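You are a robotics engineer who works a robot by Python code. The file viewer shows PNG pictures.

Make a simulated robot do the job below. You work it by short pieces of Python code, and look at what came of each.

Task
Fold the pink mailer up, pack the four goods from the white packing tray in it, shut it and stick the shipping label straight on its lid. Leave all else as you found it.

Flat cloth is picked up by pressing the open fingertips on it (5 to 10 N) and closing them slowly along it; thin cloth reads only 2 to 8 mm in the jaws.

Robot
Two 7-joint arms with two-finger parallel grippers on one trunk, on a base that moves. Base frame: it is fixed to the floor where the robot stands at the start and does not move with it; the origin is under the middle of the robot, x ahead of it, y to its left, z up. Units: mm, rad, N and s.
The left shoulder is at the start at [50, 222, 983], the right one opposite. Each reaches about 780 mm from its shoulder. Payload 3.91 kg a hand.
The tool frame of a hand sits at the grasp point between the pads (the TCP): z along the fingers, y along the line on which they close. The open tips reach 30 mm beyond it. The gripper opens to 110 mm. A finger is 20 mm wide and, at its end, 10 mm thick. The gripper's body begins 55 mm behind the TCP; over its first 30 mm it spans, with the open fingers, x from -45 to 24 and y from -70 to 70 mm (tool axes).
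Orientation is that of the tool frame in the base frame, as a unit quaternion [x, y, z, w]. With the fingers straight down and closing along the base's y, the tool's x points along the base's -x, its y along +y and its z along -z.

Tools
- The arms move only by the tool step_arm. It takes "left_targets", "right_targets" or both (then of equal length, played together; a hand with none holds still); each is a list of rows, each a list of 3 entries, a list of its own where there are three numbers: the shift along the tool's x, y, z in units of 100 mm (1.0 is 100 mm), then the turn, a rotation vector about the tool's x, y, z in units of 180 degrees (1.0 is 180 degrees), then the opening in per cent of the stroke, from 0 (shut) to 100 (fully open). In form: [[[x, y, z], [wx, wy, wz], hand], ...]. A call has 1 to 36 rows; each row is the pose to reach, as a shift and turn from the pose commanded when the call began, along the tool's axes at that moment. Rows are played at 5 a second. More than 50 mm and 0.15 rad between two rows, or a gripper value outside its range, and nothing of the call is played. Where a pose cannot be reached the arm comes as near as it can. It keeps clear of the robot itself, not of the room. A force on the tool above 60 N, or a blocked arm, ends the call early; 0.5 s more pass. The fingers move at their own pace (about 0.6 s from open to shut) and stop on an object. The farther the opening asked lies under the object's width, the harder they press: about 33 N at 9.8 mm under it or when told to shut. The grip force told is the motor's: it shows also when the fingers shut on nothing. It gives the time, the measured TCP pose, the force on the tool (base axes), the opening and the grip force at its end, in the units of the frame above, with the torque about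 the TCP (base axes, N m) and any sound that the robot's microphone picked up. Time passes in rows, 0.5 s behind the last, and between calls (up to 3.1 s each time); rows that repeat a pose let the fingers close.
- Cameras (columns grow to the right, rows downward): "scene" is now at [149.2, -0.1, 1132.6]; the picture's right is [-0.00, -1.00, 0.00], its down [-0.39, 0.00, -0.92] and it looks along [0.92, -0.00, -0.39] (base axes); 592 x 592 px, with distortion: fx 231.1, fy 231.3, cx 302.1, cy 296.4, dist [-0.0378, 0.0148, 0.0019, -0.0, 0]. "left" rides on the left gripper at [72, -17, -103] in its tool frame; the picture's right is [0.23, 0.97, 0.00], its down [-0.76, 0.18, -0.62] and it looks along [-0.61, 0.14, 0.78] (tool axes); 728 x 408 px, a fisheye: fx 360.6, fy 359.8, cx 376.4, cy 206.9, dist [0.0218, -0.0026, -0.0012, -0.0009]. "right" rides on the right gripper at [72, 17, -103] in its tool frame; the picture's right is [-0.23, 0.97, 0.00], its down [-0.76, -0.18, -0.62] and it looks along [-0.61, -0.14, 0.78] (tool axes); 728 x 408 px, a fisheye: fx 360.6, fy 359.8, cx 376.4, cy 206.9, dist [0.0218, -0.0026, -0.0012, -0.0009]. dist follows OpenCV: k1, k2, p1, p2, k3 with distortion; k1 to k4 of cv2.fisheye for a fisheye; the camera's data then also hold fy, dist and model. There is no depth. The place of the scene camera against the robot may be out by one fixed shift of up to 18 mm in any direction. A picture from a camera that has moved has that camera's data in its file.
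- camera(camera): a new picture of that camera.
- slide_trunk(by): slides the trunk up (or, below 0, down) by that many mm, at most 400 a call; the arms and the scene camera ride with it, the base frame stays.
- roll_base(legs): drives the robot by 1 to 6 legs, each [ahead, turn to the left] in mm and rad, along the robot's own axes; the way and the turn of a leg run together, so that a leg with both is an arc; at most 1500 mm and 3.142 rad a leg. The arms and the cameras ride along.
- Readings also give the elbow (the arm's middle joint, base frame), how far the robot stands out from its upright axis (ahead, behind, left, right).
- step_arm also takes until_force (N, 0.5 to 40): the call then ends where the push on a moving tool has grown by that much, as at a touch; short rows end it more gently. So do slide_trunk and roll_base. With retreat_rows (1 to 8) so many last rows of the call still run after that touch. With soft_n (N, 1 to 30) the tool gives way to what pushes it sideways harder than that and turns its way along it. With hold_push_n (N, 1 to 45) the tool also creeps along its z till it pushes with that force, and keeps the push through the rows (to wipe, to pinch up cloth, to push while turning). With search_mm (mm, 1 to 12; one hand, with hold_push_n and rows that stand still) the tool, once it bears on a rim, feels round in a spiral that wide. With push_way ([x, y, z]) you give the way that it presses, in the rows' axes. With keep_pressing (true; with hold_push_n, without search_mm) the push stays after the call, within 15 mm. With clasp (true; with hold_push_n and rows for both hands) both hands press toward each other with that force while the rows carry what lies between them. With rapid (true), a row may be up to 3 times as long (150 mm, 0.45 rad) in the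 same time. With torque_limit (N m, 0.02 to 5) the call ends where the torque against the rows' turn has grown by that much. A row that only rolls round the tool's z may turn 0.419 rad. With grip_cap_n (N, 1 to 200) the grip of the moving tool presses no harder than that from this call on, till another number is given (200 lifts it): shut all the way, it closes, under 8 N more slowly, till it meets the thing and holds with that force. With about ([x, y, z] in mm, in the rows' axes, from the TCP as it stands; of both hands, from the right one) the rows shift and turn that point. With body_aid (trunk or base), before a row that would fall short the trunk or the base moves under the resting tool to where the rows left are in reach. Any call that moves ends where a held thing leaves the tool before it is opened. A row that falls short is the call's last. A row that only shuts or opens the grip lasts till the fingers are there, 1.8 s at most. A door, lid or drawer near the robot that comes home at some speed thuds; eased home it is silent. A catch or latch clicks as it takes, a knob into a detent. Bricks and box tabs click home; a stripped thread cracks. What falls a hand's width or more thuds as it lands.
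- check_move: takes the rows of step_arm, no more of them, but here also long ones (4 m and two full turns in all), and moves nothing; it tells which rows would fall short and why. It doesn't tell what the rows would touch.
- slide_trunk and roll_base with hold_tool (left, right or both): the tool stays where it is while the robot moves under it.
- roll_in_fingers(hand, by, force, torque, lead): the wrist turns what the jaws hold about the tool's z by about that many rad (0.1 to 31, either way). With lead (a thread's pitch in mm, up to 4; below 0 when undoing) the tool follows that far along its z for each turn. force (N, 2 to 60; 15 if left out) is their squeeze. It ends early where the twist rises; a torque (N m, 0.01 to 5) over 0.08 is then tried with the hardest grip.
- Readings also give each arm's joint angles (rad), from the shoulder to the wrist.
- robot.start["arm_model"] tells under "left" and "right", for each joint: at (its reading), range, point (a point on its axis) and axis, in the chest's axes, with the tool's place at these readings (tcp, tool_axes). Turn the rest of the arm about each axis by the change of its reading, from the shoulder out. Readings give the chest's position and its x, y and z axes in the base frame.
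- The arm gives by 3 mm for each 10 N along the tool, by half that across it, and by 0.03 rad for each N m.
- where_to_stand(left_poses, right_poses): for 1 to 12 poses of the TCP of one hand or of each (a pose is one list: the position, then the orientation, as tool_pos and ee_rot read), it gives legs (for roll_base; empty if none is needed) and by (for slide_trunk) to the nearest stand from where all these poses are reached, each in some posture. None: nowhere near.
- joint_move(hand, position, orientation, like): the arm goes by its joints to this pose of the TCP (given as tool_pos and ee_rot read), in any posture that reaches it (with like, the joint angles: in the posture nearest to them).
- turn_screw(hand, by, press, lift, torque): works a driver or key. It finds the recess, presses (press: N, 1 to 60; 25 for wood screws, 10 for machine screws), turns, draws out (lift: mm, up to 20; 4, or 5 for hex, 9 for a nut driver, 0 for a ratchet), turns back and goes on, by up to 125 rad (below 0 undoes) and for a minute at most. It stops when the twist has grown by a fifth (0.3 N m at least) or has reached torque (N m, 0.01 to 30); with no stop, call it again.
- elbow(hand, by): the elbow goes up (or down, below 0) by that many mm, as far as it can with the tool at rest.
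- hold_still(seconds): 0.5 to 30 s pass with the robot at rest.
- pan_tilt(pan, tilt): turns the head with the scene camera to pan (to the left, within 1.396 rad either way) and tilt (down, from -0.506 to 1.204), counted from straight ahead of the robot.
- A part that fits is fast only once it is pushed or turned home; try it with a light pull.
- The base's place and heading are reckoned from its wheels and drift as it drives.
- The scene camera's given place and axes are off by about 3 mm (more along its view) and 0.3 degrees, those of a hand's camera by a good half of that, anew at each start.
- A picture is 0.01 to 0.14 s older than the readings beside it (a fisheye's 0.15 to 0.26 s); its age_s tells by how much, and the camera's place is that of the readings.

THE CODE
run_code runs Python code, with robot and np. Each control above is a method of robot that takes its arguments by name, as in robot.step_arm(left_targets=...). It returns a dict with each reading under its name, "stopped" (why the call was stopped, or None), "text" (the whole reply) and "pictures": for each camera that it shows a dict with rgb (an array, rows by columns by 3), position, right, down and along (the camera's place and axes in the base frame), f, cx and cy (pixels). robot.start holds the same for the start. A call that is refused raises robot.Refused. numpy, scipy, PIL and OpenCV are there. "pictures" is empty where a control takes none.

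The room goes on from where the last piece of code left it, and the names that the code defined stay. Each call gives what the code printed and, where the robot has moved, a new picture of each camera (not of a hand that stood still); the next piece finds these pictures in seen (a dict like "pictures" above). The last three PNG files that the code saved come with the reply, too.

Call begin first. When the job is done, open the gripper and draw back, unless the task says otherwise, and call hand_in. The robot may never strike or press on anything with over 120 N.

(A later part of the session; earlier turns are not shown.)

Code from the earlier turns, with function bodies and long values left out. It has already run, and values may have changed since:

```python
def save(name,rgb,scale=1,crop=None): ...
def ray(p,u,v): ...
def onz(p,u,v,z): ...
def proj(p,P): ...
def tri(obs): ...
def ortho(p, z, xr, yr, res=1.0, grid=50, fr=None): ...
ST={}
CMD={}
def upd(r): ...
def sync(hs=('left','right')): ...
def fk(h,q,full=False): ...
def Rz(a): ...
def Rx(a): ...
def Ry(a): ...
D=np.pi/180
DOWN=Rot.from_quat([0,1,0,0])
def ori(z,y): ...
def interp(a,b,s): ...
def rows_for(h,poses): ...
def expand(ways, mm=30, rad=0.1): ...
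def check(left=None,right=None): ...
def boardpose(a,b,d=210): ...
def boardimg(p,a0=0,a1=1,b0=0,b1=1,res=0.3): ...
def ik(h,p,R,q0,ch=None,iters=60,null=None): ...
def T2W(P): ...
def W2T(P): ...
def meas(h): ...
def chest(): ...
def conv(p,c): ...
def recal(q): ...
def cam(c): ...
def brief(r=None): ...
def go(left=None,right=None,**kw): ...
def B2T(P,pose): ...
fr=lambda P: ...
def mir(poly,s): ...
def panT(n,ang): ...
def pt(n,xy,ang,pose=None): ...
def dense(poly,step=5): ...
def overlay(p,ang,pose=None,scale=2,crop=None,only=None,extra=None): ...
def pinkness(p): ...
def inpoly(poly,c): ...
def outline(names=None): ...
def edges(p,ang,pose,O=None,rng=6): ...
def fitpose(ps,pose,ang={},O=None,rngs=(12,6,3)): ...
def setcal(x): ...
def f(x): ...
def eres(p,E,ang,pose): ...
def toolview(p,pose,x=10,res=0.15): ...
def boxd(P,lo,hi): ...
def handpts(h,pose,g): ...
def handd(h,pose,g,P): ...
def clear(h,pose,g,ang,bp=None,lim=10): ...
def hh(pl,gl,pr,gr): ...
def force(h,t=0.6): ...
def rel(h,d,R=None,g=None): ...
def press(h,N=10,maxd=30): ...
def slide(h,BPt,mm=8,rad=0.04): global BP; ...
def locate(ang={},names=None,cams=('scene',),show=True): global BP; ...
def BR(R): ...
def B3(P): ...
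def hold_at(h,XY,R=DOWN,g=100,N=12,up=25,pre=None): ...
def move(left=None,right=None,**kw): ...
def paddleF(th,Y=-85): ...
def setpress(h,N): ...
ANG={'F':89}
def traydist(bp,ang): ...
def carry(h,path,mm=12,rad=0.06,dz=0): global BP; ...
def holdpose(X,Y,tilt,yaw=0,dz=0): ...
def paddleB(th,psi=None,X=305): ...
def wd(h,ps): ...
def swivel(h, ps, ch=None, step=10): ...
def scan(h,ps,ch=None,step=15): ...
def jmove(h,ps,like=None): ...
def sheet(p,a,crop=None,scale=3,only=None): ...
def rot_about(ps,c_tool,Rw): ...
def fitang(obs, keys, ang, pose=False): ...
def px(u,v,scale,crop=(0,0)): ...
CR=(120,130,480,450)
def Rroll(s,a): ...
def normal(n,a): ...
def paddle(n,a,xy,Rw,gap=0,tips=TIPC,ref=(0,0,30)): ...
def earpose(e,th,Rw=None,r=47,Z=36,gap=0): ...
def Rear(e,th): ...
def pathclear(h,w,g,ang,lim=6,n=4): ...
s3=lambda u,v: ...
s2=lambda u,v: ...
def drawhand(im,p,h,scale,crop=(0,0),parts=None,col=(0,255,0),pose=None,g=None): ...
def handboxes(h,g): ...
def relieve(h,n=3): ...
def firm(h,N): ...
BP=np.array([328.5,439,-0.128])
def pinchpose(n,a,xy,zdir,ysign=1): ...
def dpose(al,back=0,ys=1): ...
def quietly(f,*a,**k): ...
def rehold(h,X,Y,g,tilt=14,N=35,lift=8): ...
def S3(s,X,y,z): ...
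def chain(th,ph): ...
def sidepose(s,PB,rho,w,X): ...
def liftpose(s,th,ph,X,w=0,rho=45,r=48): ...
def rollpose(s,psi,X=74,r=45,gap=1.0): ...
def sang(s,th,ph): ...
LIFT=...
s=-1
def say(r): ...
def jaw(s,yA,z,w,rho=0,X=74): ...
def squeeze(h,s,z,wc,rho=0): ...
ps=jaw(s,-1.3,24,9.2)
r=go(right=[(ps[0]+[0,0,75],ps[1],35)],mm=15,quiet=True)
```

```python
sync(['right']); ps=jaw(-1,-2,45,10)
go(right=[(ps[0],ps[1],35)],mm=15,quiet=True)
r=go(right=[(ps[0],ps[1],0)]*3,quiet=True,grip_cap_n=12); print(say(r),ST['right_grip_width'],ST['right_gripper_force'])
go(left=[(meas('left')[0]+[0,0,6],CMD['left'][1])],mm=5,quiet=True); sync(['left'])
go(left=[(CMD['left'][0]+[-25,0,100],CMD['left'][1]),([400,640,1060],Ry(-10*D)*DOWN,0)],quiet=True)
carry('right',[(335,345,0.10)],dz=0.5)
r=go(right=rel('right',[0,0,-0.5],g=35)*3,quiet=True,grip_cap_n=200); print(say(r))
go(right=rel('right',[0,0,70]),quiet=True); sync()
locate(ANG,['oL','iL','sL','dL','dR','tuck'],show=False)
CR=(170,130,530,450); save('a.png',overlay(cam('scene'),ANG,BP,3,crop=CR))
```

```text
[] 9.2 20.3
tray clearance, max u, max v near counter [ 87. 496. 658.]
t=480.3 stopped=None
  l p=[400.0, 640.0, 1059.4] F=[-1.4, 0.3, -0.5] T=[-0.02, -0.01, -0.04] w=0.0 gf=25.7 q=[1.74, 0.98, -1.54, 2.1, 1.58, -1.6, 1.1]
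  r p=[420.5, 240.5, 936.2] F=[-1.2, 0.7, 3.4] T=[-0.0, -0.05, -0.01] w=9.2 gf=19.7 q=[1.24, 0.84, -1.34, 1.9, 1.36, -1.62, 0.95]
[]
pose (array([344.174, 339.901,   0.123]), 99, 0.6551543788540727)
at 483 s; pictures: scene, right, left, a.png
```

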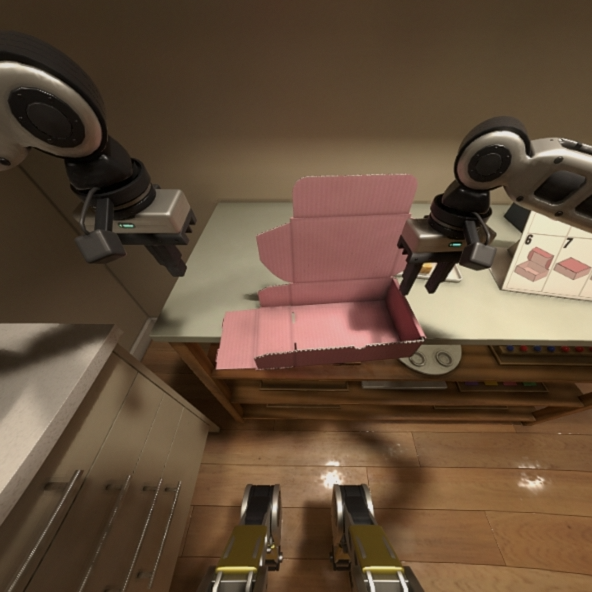

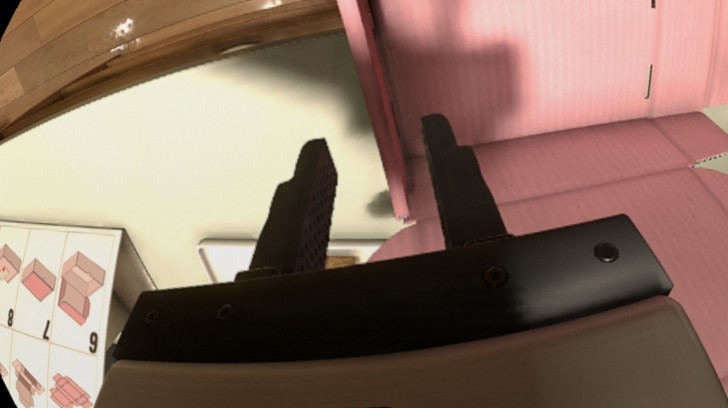

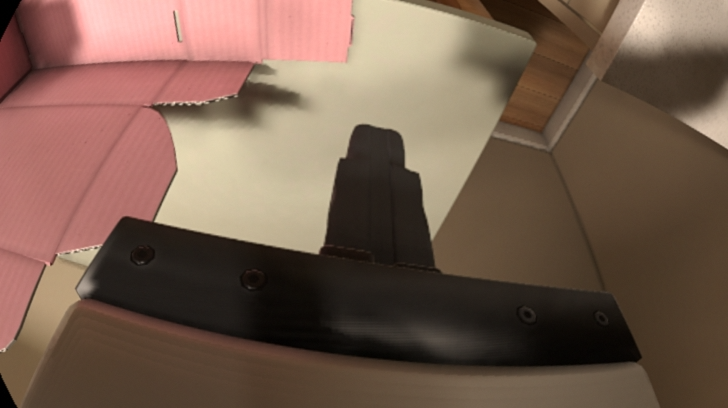

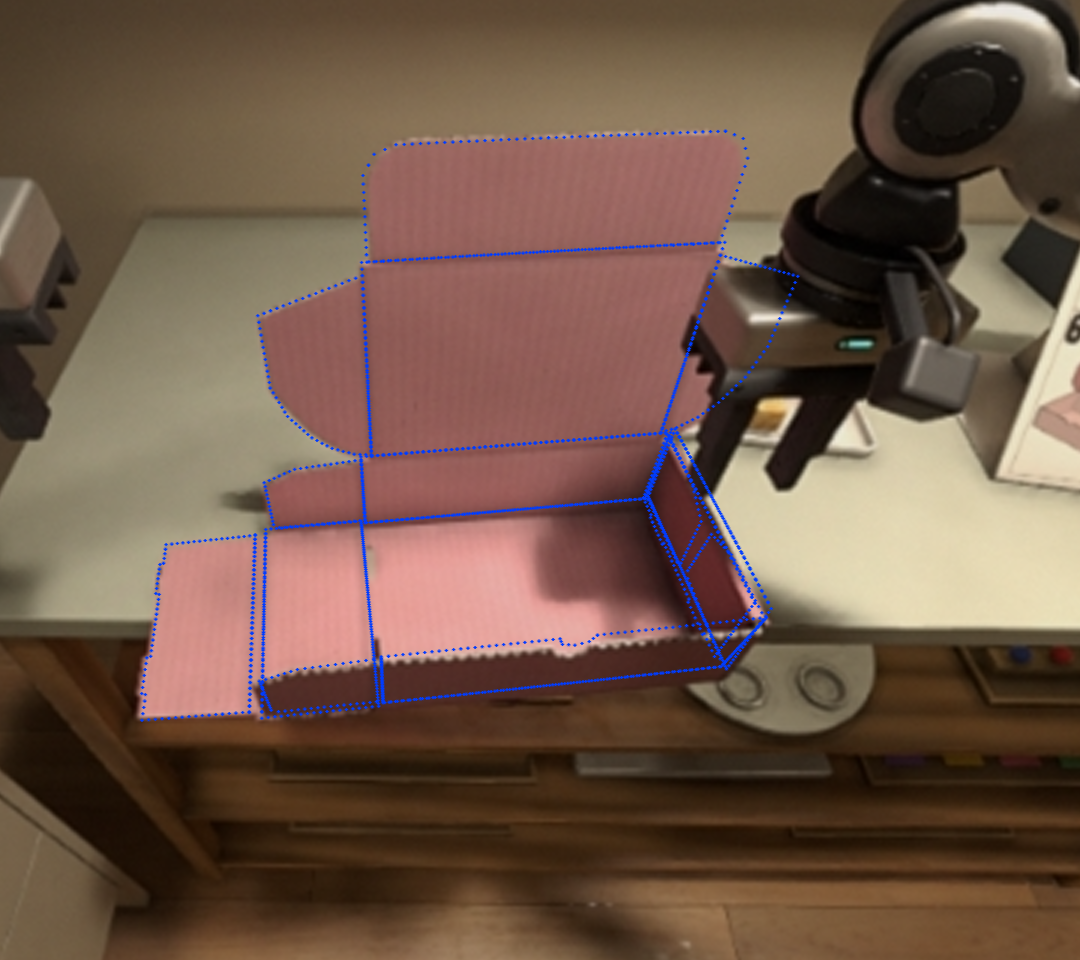

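```python
BP=np.array([337,343,0.10]); locate(ANG,['oL','iL','sL','eBL'],show=False)
hp=holdpose(100,-15,14); print(clear('right',hp,95,ANG,lim=20))
w=[(B3([70,-30,150]),hp[1],95),(hp[0]+[0,0,90],hp[1],95),(hp[0]+[0,0,8],hp[1],95)]
pathclear('right',w,95,ANG); go(right=w,quiet=True); sync(['right']); firm('right',35)
go(left=[(B3([40,260,160]),Rroll(1,30),0),(B3([50,240,125]),Rroll(1,38),0)]); upd(robot.hold_still(seconds=0.5))
Lx=cam('left'); Sx=cam('scene'); O=outline(['oL','iL','sL','eBL'])
print(fitpose([Lx],BP,ANG,O),fitpose([Sx],BP,ANG,O),fitpose([Lx,Sx],BP,ANG,O))
BP=fitpose([Lx,Sx],BP,ANG,O)[0]
save('a.png',overlay(Lx,ANG,BP,2)); save('b.png',overlay(Sx,ANG,BP,3,crop=CR))
```

```text
pose (array([340.554, 342.1  ,   0.114]), 37, 0.26734479524968585)
['base/tip+:2', 'lid/bump:18', 'table:3']
relieved right [-3.53  -2.304 33.4  ] [-0.099  0.144  0.   ]
t=500.0 stopped=None
  l p=[363.5, 586.8, 986.4] F=[-0.2, 0.4, -0.9] T=[0.02, 0.0, -0.01] w=0.0 gf=25.9 q=[1.35, 1.2, -1.5, 2.15, 1.82, -0.94, 0.91]
  r p=[441.2, 338.5, 893.6] F=[-3.5, -2.0, 33.2] T=[-0.14, 0.13, 0.02] w=104.8 gf=0.0 q=[1.18, 0.58, -1.46, 1.87, 0.99, -1.46, 1.18]
(array([340.551, 341.084,   0.116]), 26, 0.3531186844298373) (array([341.011, 342.478,   0.114]), 33, 0.21704191311345503) (array([340.686, 341.223,   0.116]), 59, 0.4337189075246896)
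at 500 s; pictures: scene, right, left, a.png, b.png
```

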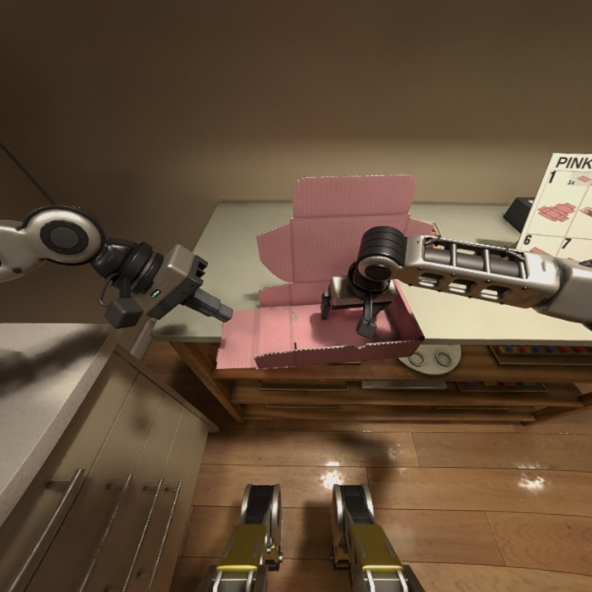

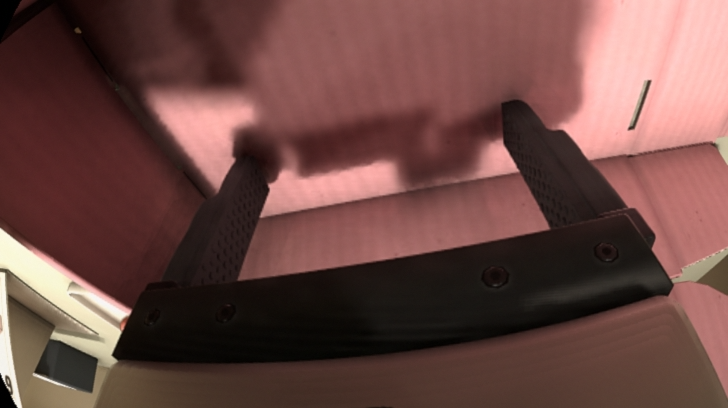

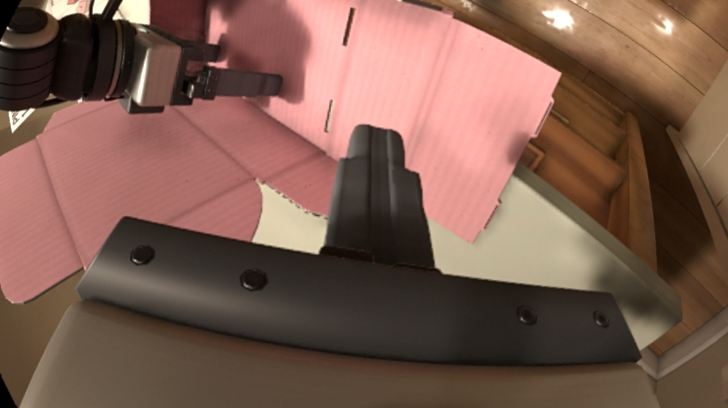

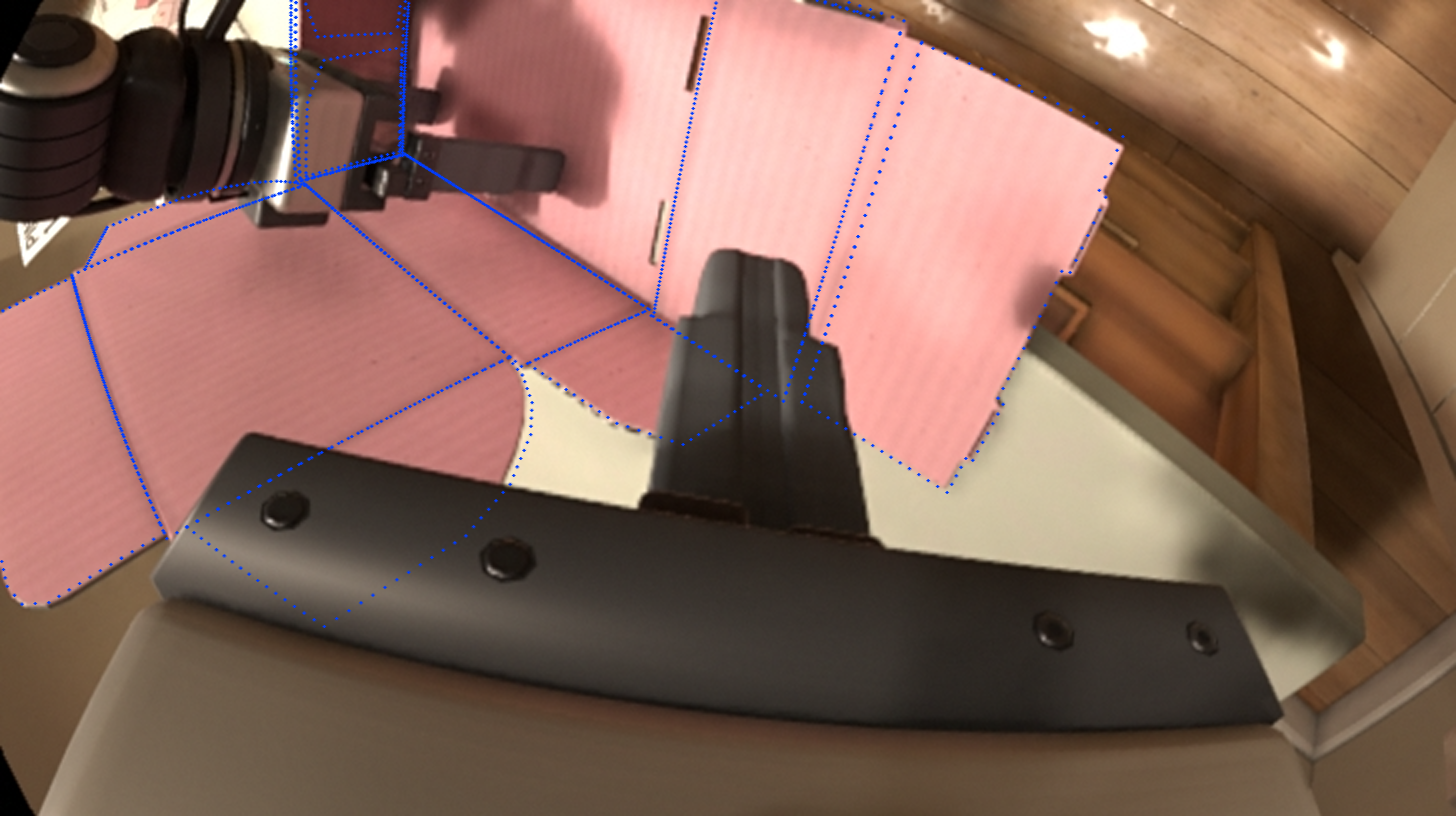

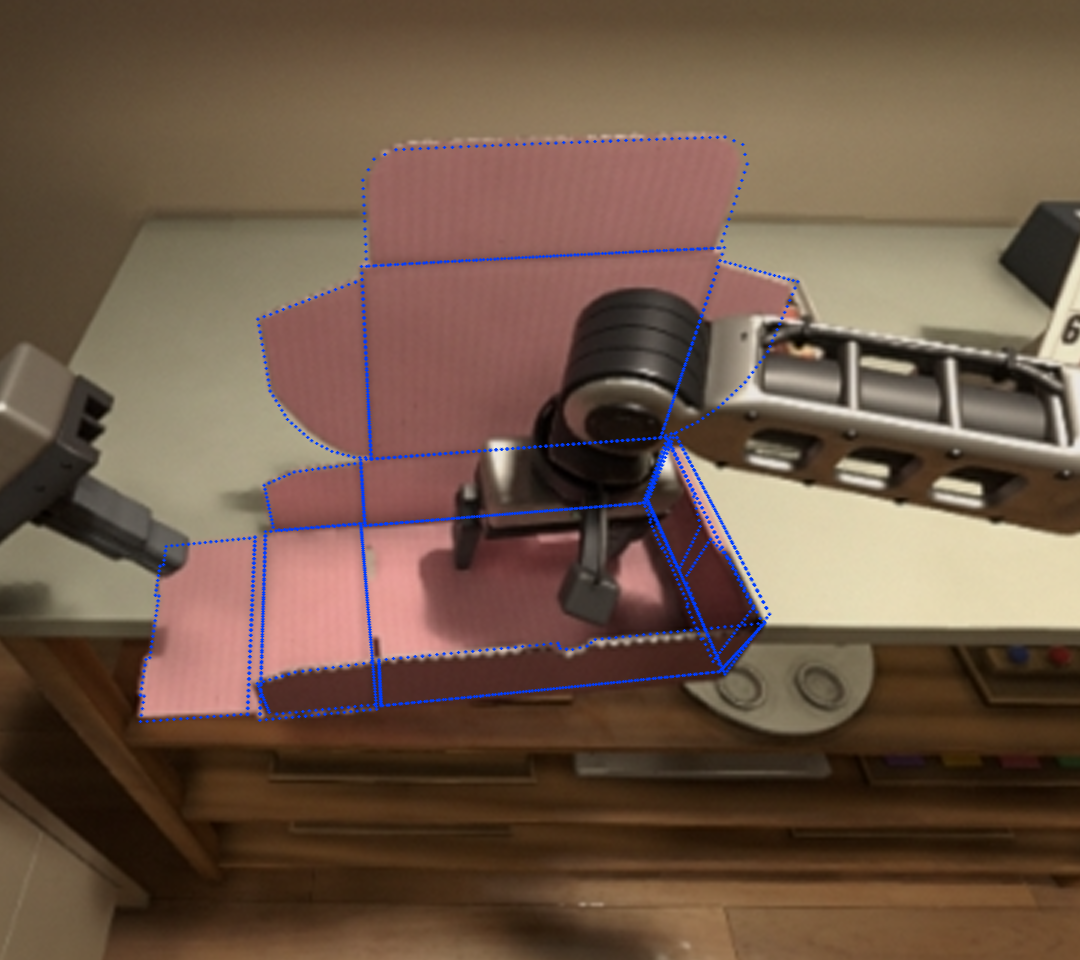

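```python
e='eFL'; sync(['left'])
for th in (-18,0,45,90,124):
    ps=earpose(e,th); print(th,ps[0].round(),clear('left',ps,0,dict(ANG,**{e:max(th,0)}),lim=14),hh(ps,0,meas('right'),95).round())
p0=earpose(e,-18)
w=[(p0[0]+[-5,15,70],p0[1]),p0]; pathclear('left',w,0,ANG)
go(left=w,mm=20,quiet=True); sync(['left'])
r=go(left=[earpose(e,t) for t in list(range(-10,121,10))+[124]],mm=6,quiet=True,until_force=7); print(force('left',1.5))
La=cam('left')
go(left=[earpose(e,t) for t in (110,95,80,60)],mm=6,quiet=True); print(force('left',1))
save('a.png',overlay(La,dict(ANG,eFL=124),BP,2,only=['F','eFL','base','oL'])); save('b.png',overlay(cam('left'),dict(ANG,eFL=88),BP,2,only=['F','eFL','base','oL']))
save('c.png',overlay(cam('scene'),dict(ANG,eFL=88),BP,3,crop=CR))
```

```text
-18 [292. 511. 916.] ['eFL/f-:13'] 126.0
0 [306. 519. 917.] ['eFL/tip-:-0'] 123.0
45 [342. 518. 920.] ['eFL/tip-:2'] 104.0
90 [368. 486. 922.] ['eFL/tip-:1'] 66.0
124 [369. 462. 922.] ['eFL/tip-:1'] 47.0
[-0.132  0.688 -1.   ]
[-0.524  0.612  0.1  ]
at 514 s; pictures: scene, left, a.png, b.png, c.png
```

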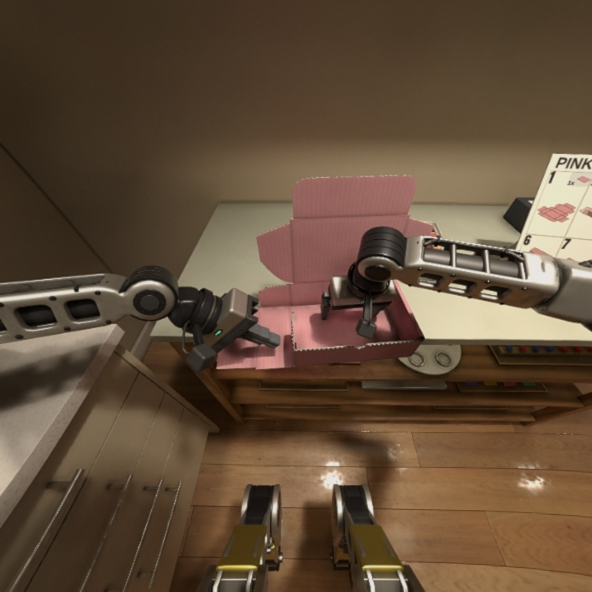

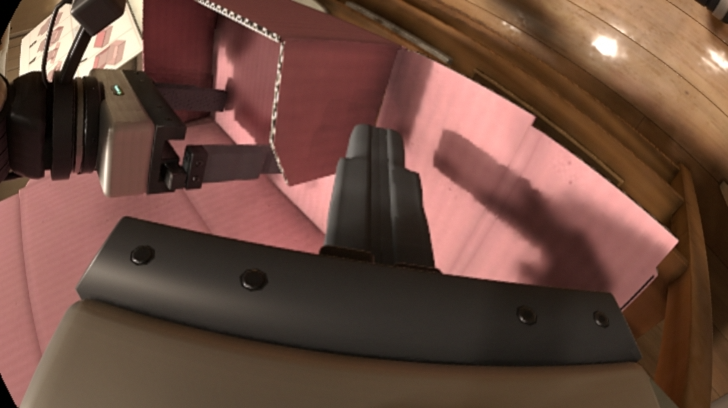

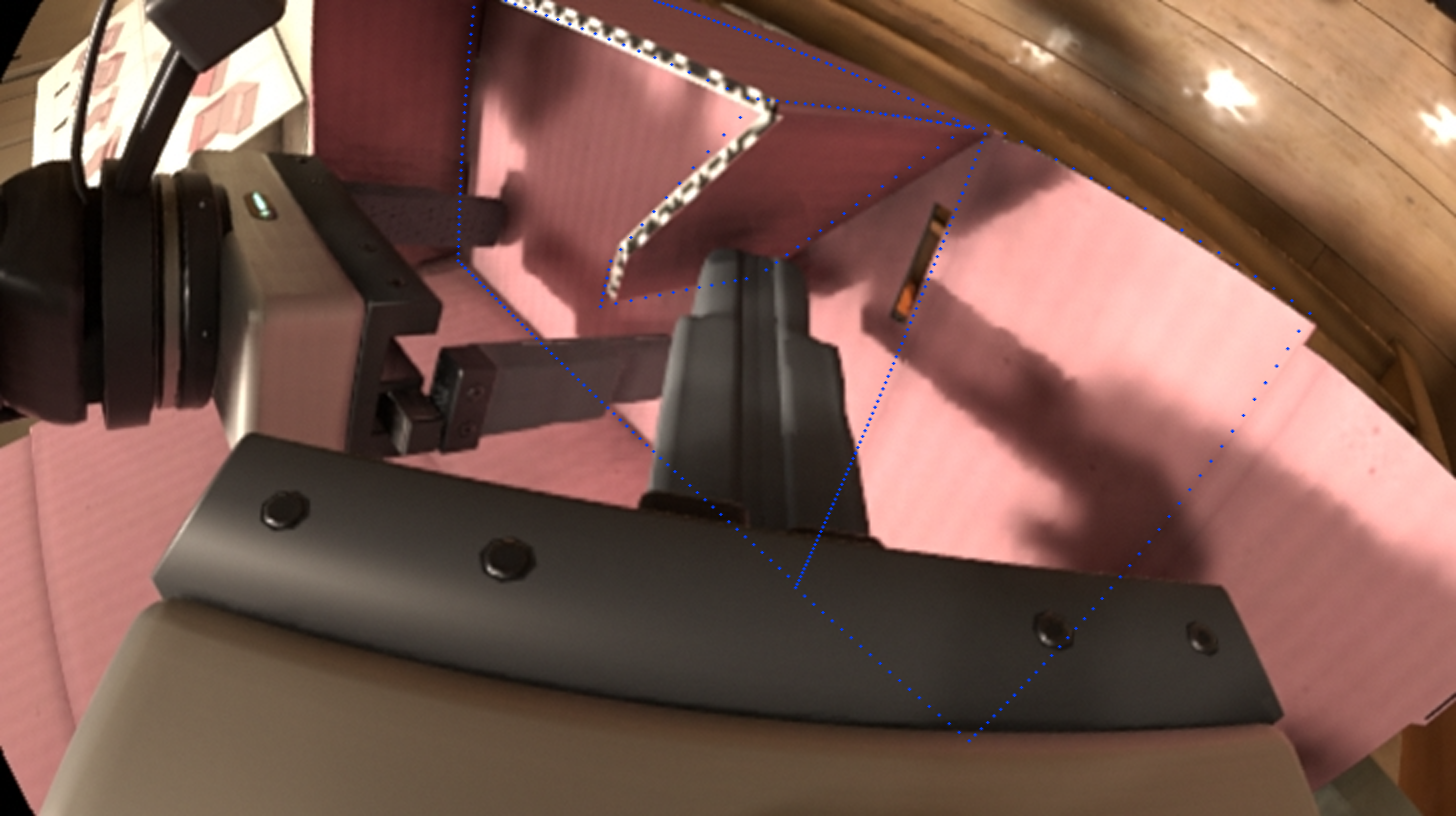

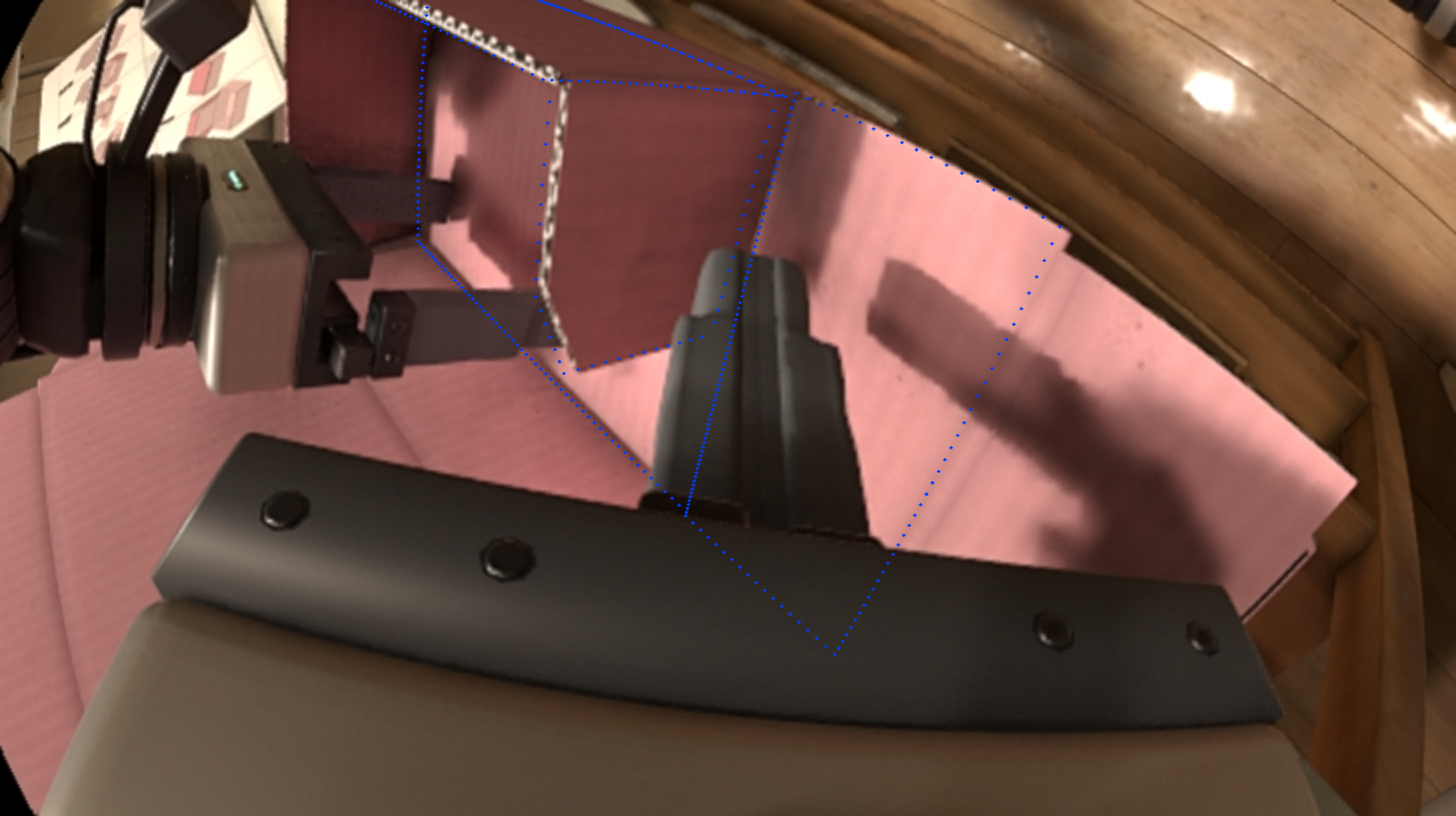

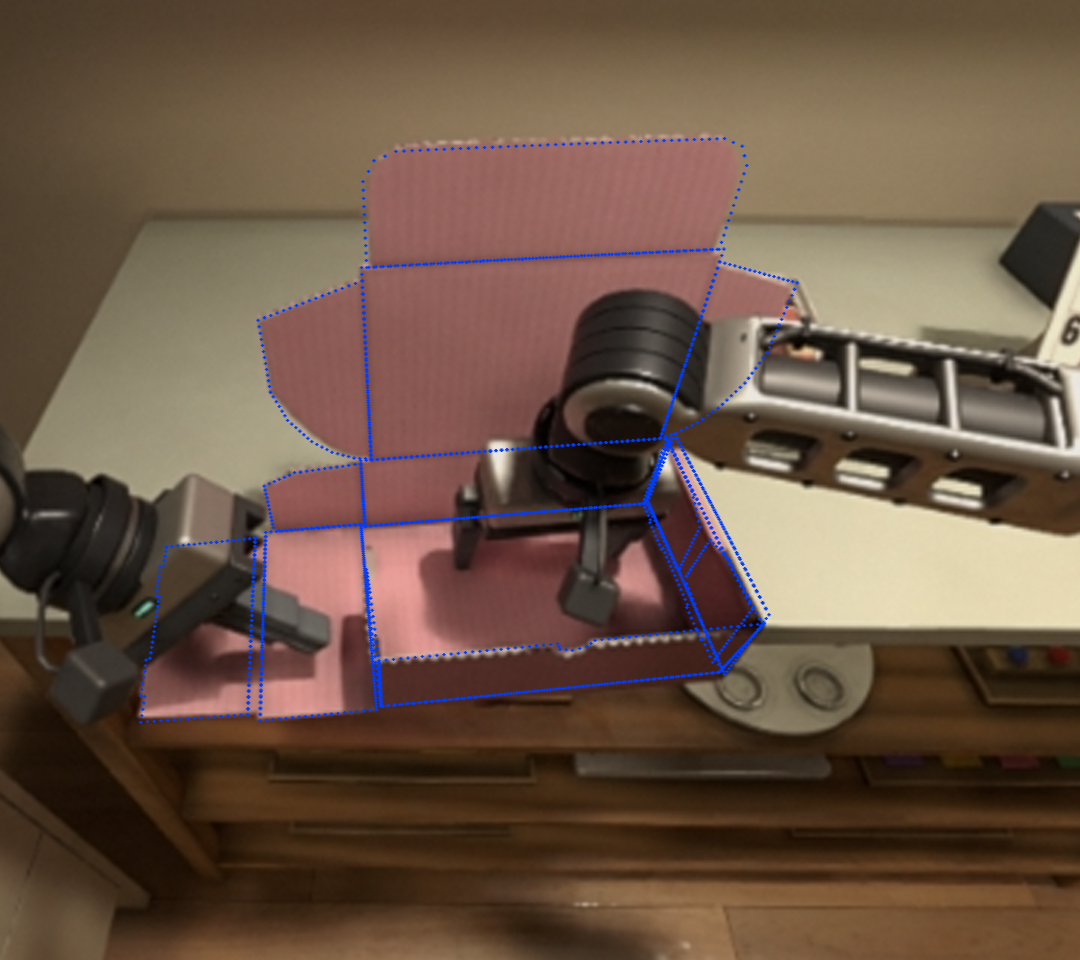

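```python
ANG['eFL']=88; e='eBL'
def Rear2(e,th):
    s=1 if e[2]=='L' else -1
    pitch=np.interp(th,[20,70,125],[0,10,20]); return BR(Ry(-pitch*D)*Rx(-s*np.interp(th,[50,100],[61,48])*D)*DOWN)
def ep(th): return earpose(e,th,Rear2(e,th),r=np.interp(th,[40,90],[54,47]),Z=36)
for th in (-16,0,20,45,70,90,110,125):
    ps=ep(th); print(th,ps[0].round(),clear('left',ps,0,dict(ANG,**{e:max(th,0)}),lim=28),hh(ps,0,meas('right'),95).round())
sync(['left']); p0=ep(-16)
w=[(B3([45,235,70]),p0[1]),(B3([172,235,62]),p0[1]),p0]; pathclear('left',w,0,ANG)
go(left=w,mm=20,quiet=True); sync(['left'])
r=go(left=[ep(t) for t in range(-10,51,10)],mm=6,quiet=True,until_force=6); print(force('left',1))
save('a.png',overlay(cam('left'),dict(ANG,eBL=50),BP,2,only=['B','eBL','base','oL','dL'])); save('b.png',overlay(cam('scene'),dict(ANG,eBL=50),BP,3,crop=CR))
```

```text
-16 [493. 548. 911.] ['eBL/f-:15', 'iL/body:23', 'table:24'] 117.0
0 [477. 551. 911.] ['eBL/tip-:1', 'oL/tip+:27', 'iL/body:24', 'table:25'] 116.0
20 [459. 550. 912.] ['eBL/tip-:1', 'oL/tip+:27', 'iL/body:23', 'table:25'] 112.0
45 [437. 538. 912.] ['eBL/tip-:2', 'oL/tip+:27', 'iL/body:21', 'table:23'] 101.0
70 [424. 515. 914.] ['eBL/tip-:2', 'oL/tip+:27'] 80.0
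90 [421. 494. 916.] ['eFL/tip-:23', 'eBL/tip-:0', 'oL/tip+:27', 'dL/bump:24'] 61.0
110 [421. 478. 917.] ['base/tip+:27', 'eFL/f-:17', 'eBL/tip-:1', 'oL/tip+:27', 'dL/bump:24'] 46.0
125 [425. 467. 917.] ['base/tip+:26', 'eFL/f-:19', 'eBL/tip-:2', 'dL/bump:21'] 35.0
[ 0.748  0.347 -0.8  ]
at 521 s; pictures: scene, left, a.png, b.png
```

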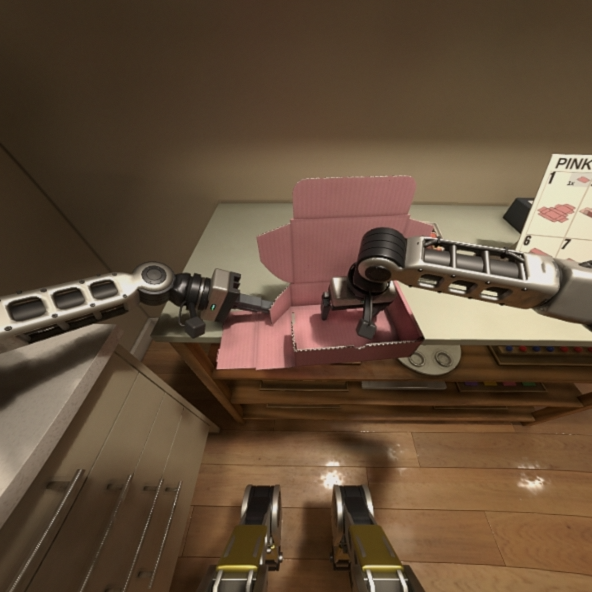

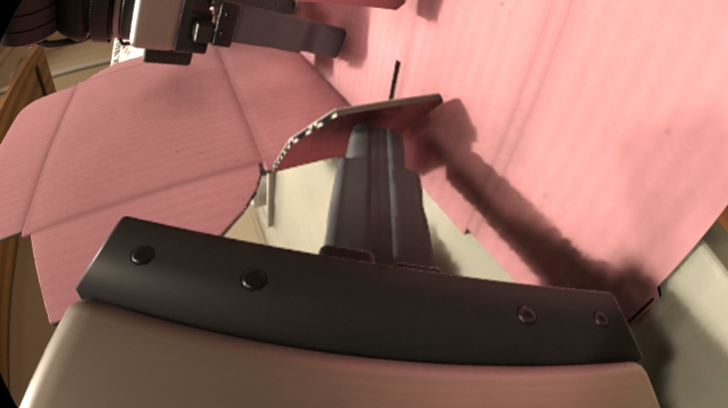

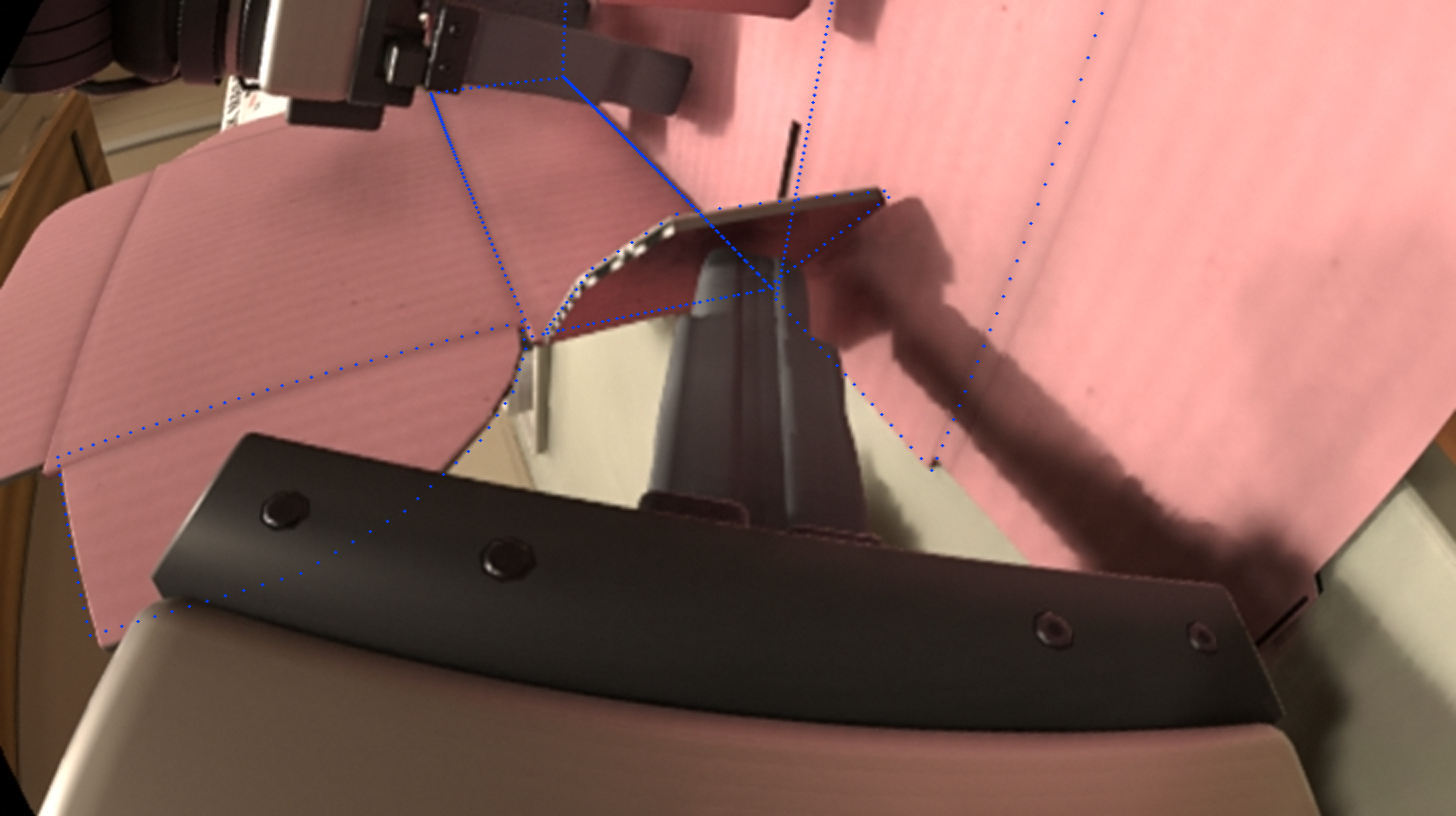

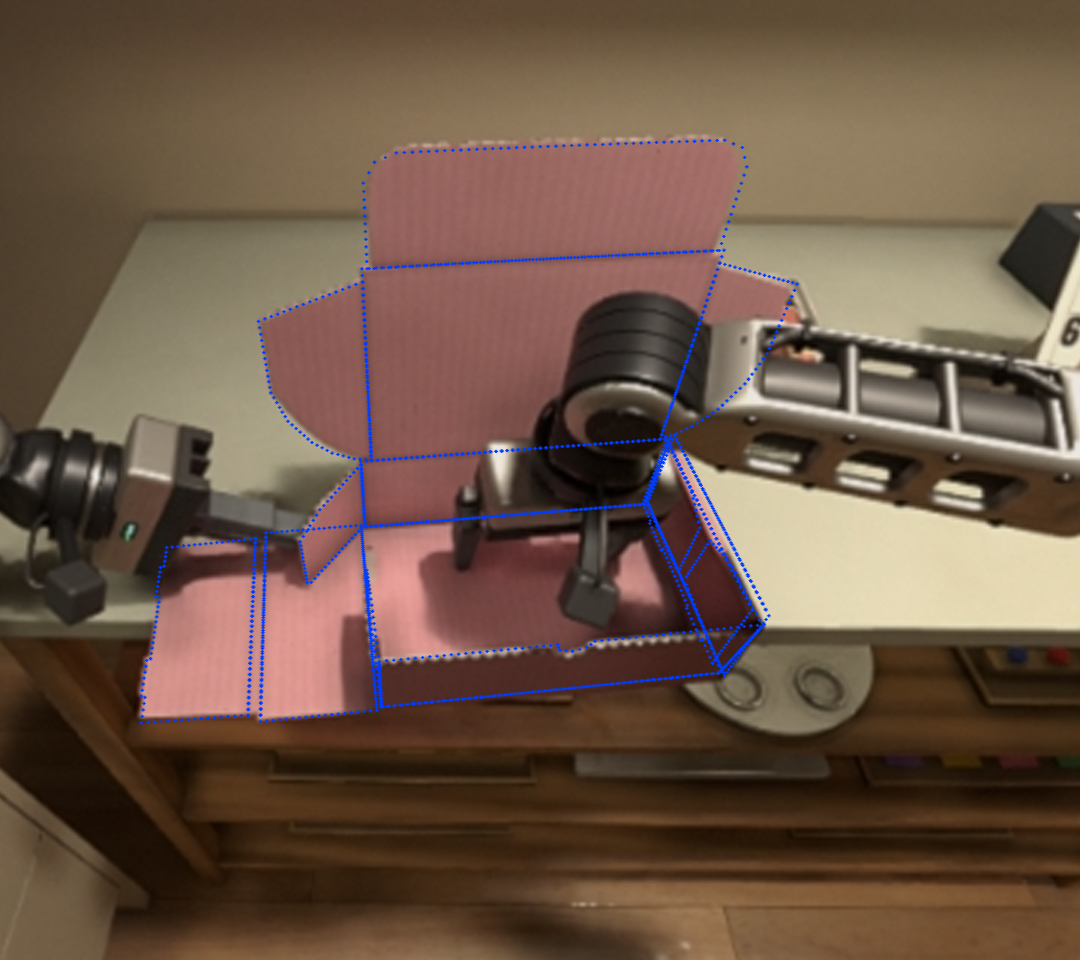

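```python
r=go(left=[ep(t) for t in (60,70,80,90,100,110,118,124)],mm=6,quiet=True,until_force=6); print(force('left',1.5))
go(left=[earpose(e,t,Rear2(e,max(t,80))) for t in (110,95,80,62)],mm=6,quiet=True)
go(left=[(B3([70,230,120]),Rroll(1,35))],quiet=True)
ANG['eBL']=88
rehold('right',100,-50,60)
Lx=cam('left'); Sx=cam('scene'); O=outline(['oL','iL','sL'])
print(fitpose([Lx],BP,ANG,O),fitpose([Sx],BP,ANG,O))
save('a.png',overlay(Lx,ANG,BP,2)); save('b.png',overlay(Sx,ANG,BP,3,crop=CR))
```

```text
[-0.324  1.16   0.5  ]
['base/tip+:2', 'lid/bump:18', 'eFR/body:18', 'eBR/f-:14', 'oR/body:7', 'sR/body:6', 'iR/body:6', 'table:3'] [446.319 303.238 893.544]
relieved right [-2.479 -0.881 32.9  ] [-0.093  0.115 -0.01 ]
(array([336.966, 342.768,   0.106]), 18, 0.4121600209990663) (array([339.45 , 342.992,   0.107]), 18, 0.18640430822016532)
at 545 s; pictures: scene, right, left, a.png, b.png
```

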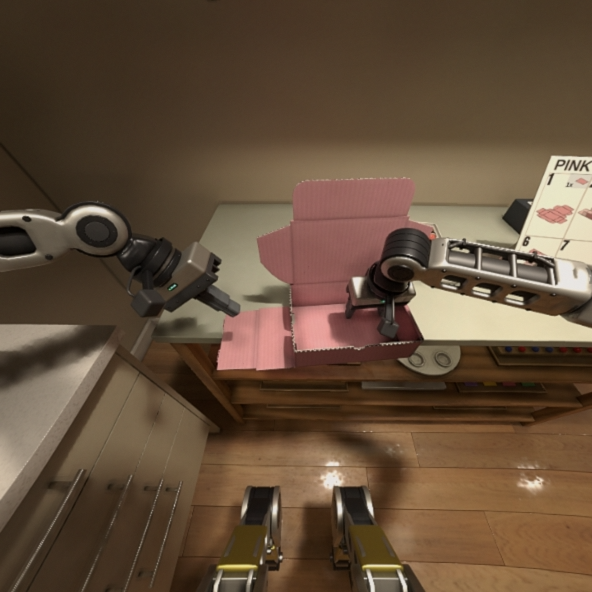

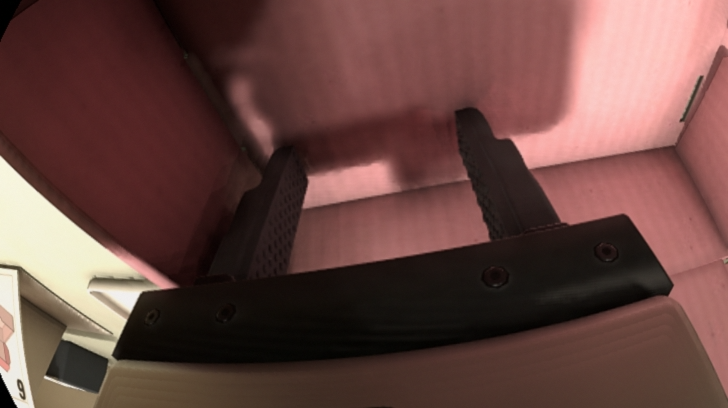

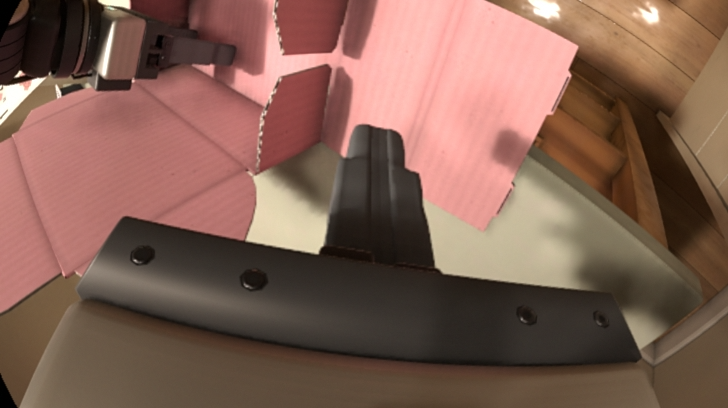

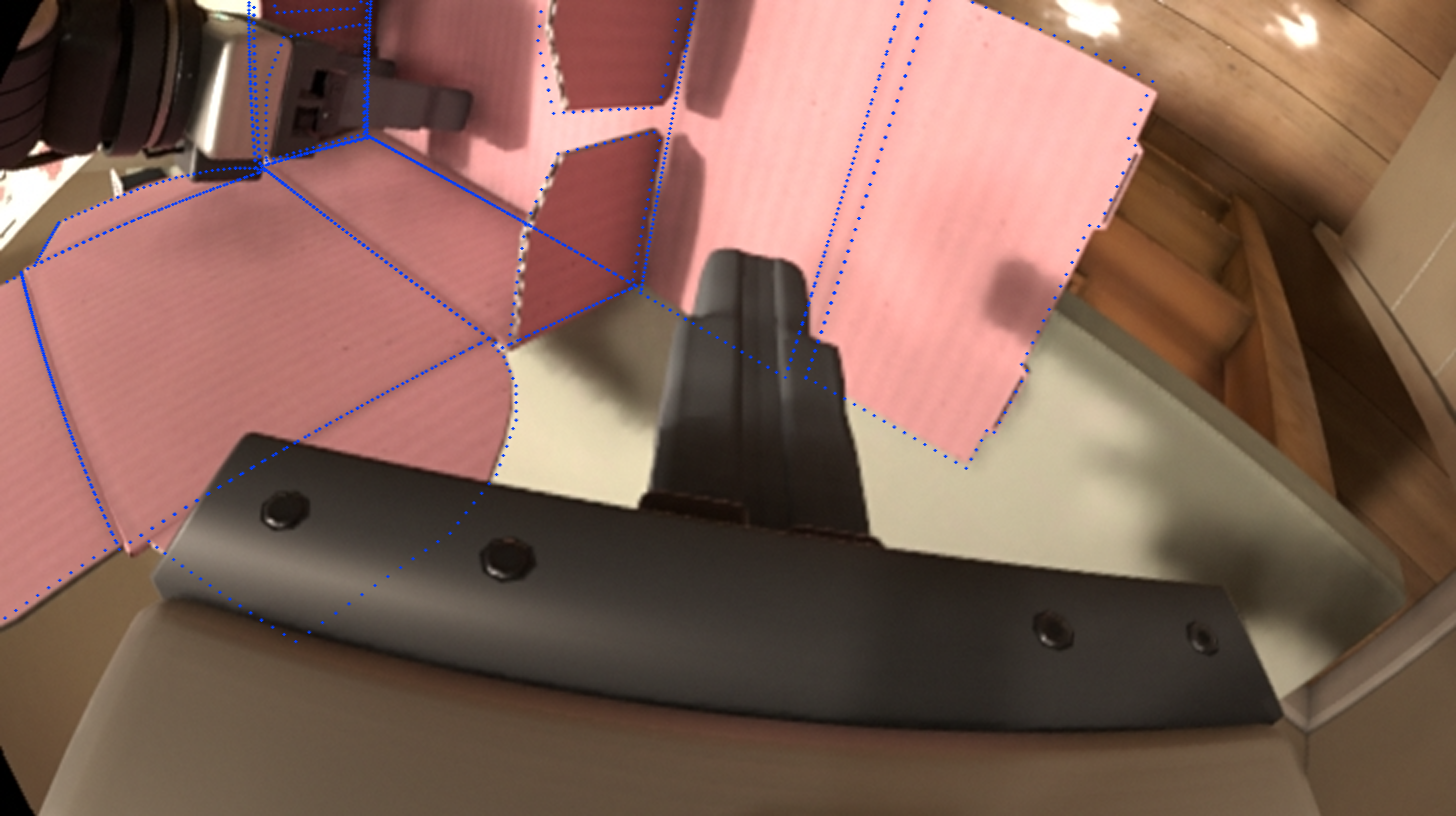

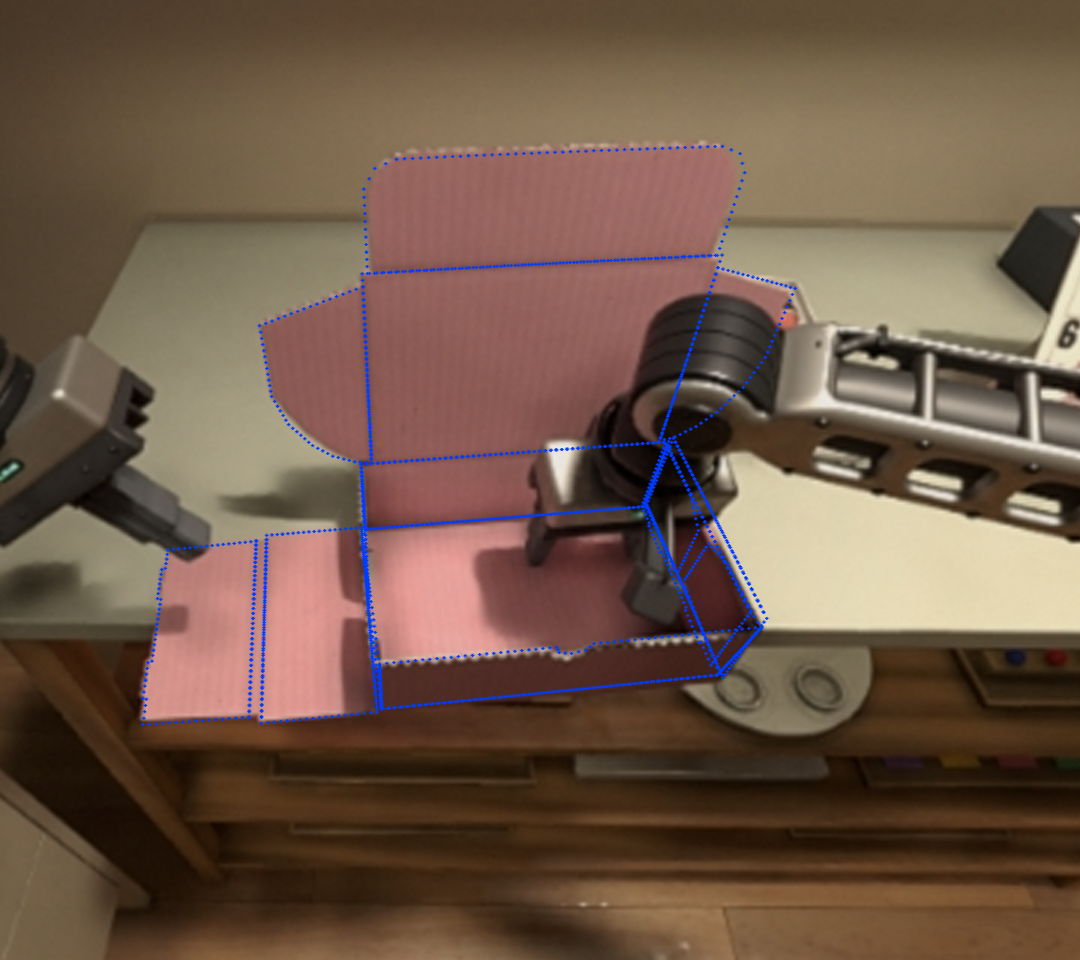

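```python
BP=np.array([339.3,342.5,0.111]); sync(['left']); s=1
p0=liftpose(s,-7,0,22,0); pre=(p0[0]-p0[1].apply([0,0,34]),p0[1],0)
w=[(pre[0]+[0,0,70],p0[1],0),pre,p0]
pathclear('left',w,0,ANG); H=handpts('left',pre,0); print('max v below counter top',H[H[:,2]<915,1].max(),'max u below table',H[H[:,2]<865,0].max())
for psi in (135,180,225,270): print(hh(rollpose(s,psi),rollpose(s,psi)[2],meas('right'),60).round(),end=' ')
assert check(left=w+[liftpose(s,*a) for a in LIFT[1:]]+[rollpose(s,p) for p in (135,165,195,225,255,270)])
go(left=w[:1],mm=20,quiet=True); print(W2T(ST['left_elbow'])); assert ST['left_elbow'][2]>1080
go(left=w[1:2],mm=15,quiet=True); print(W2T(ST['left_elbow'])); sync(['left']); go(left=[p0],mm=8,quiet=True)
r=go(left=[liftpose(s,*a) for a in LIFT[1:8]],mm=5,quiet=True,until_force=8); print(force('left',1))
a=sang(s,42,20); save('a.png',overlay(cam('left'),a,BP,2,only=['oL','sL','iL','eFL','eBL']))
if not r['stopped']:
    r=go(left=[liftpose(s,*a) for a in LIFT[8:]],mm=5,quiet=True,until_force=8); print(force('left',1)); a=sang(s,90,20)
save('b.png',overlay(cam('left'),a,BP,2,only=['oL','sL','iL','eFL','eBL'])); save('c.png',overlay(cam('scene'),a,BP,3,crop=CR))
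```

```text
max v below counter top 764.8564903926172 max u below table 344.4385517443155
71.0 45.0 41.0 39.0 [ 100.733  941.898 1174.4  ]
[ 129.124  933.991 1154.8  ]
[-1.045  1.735 -0.1  ]
[-0.852  1.262 -0.7  ]
at 563 s; pictures: scene, left, a.png, b.png, c.png
```

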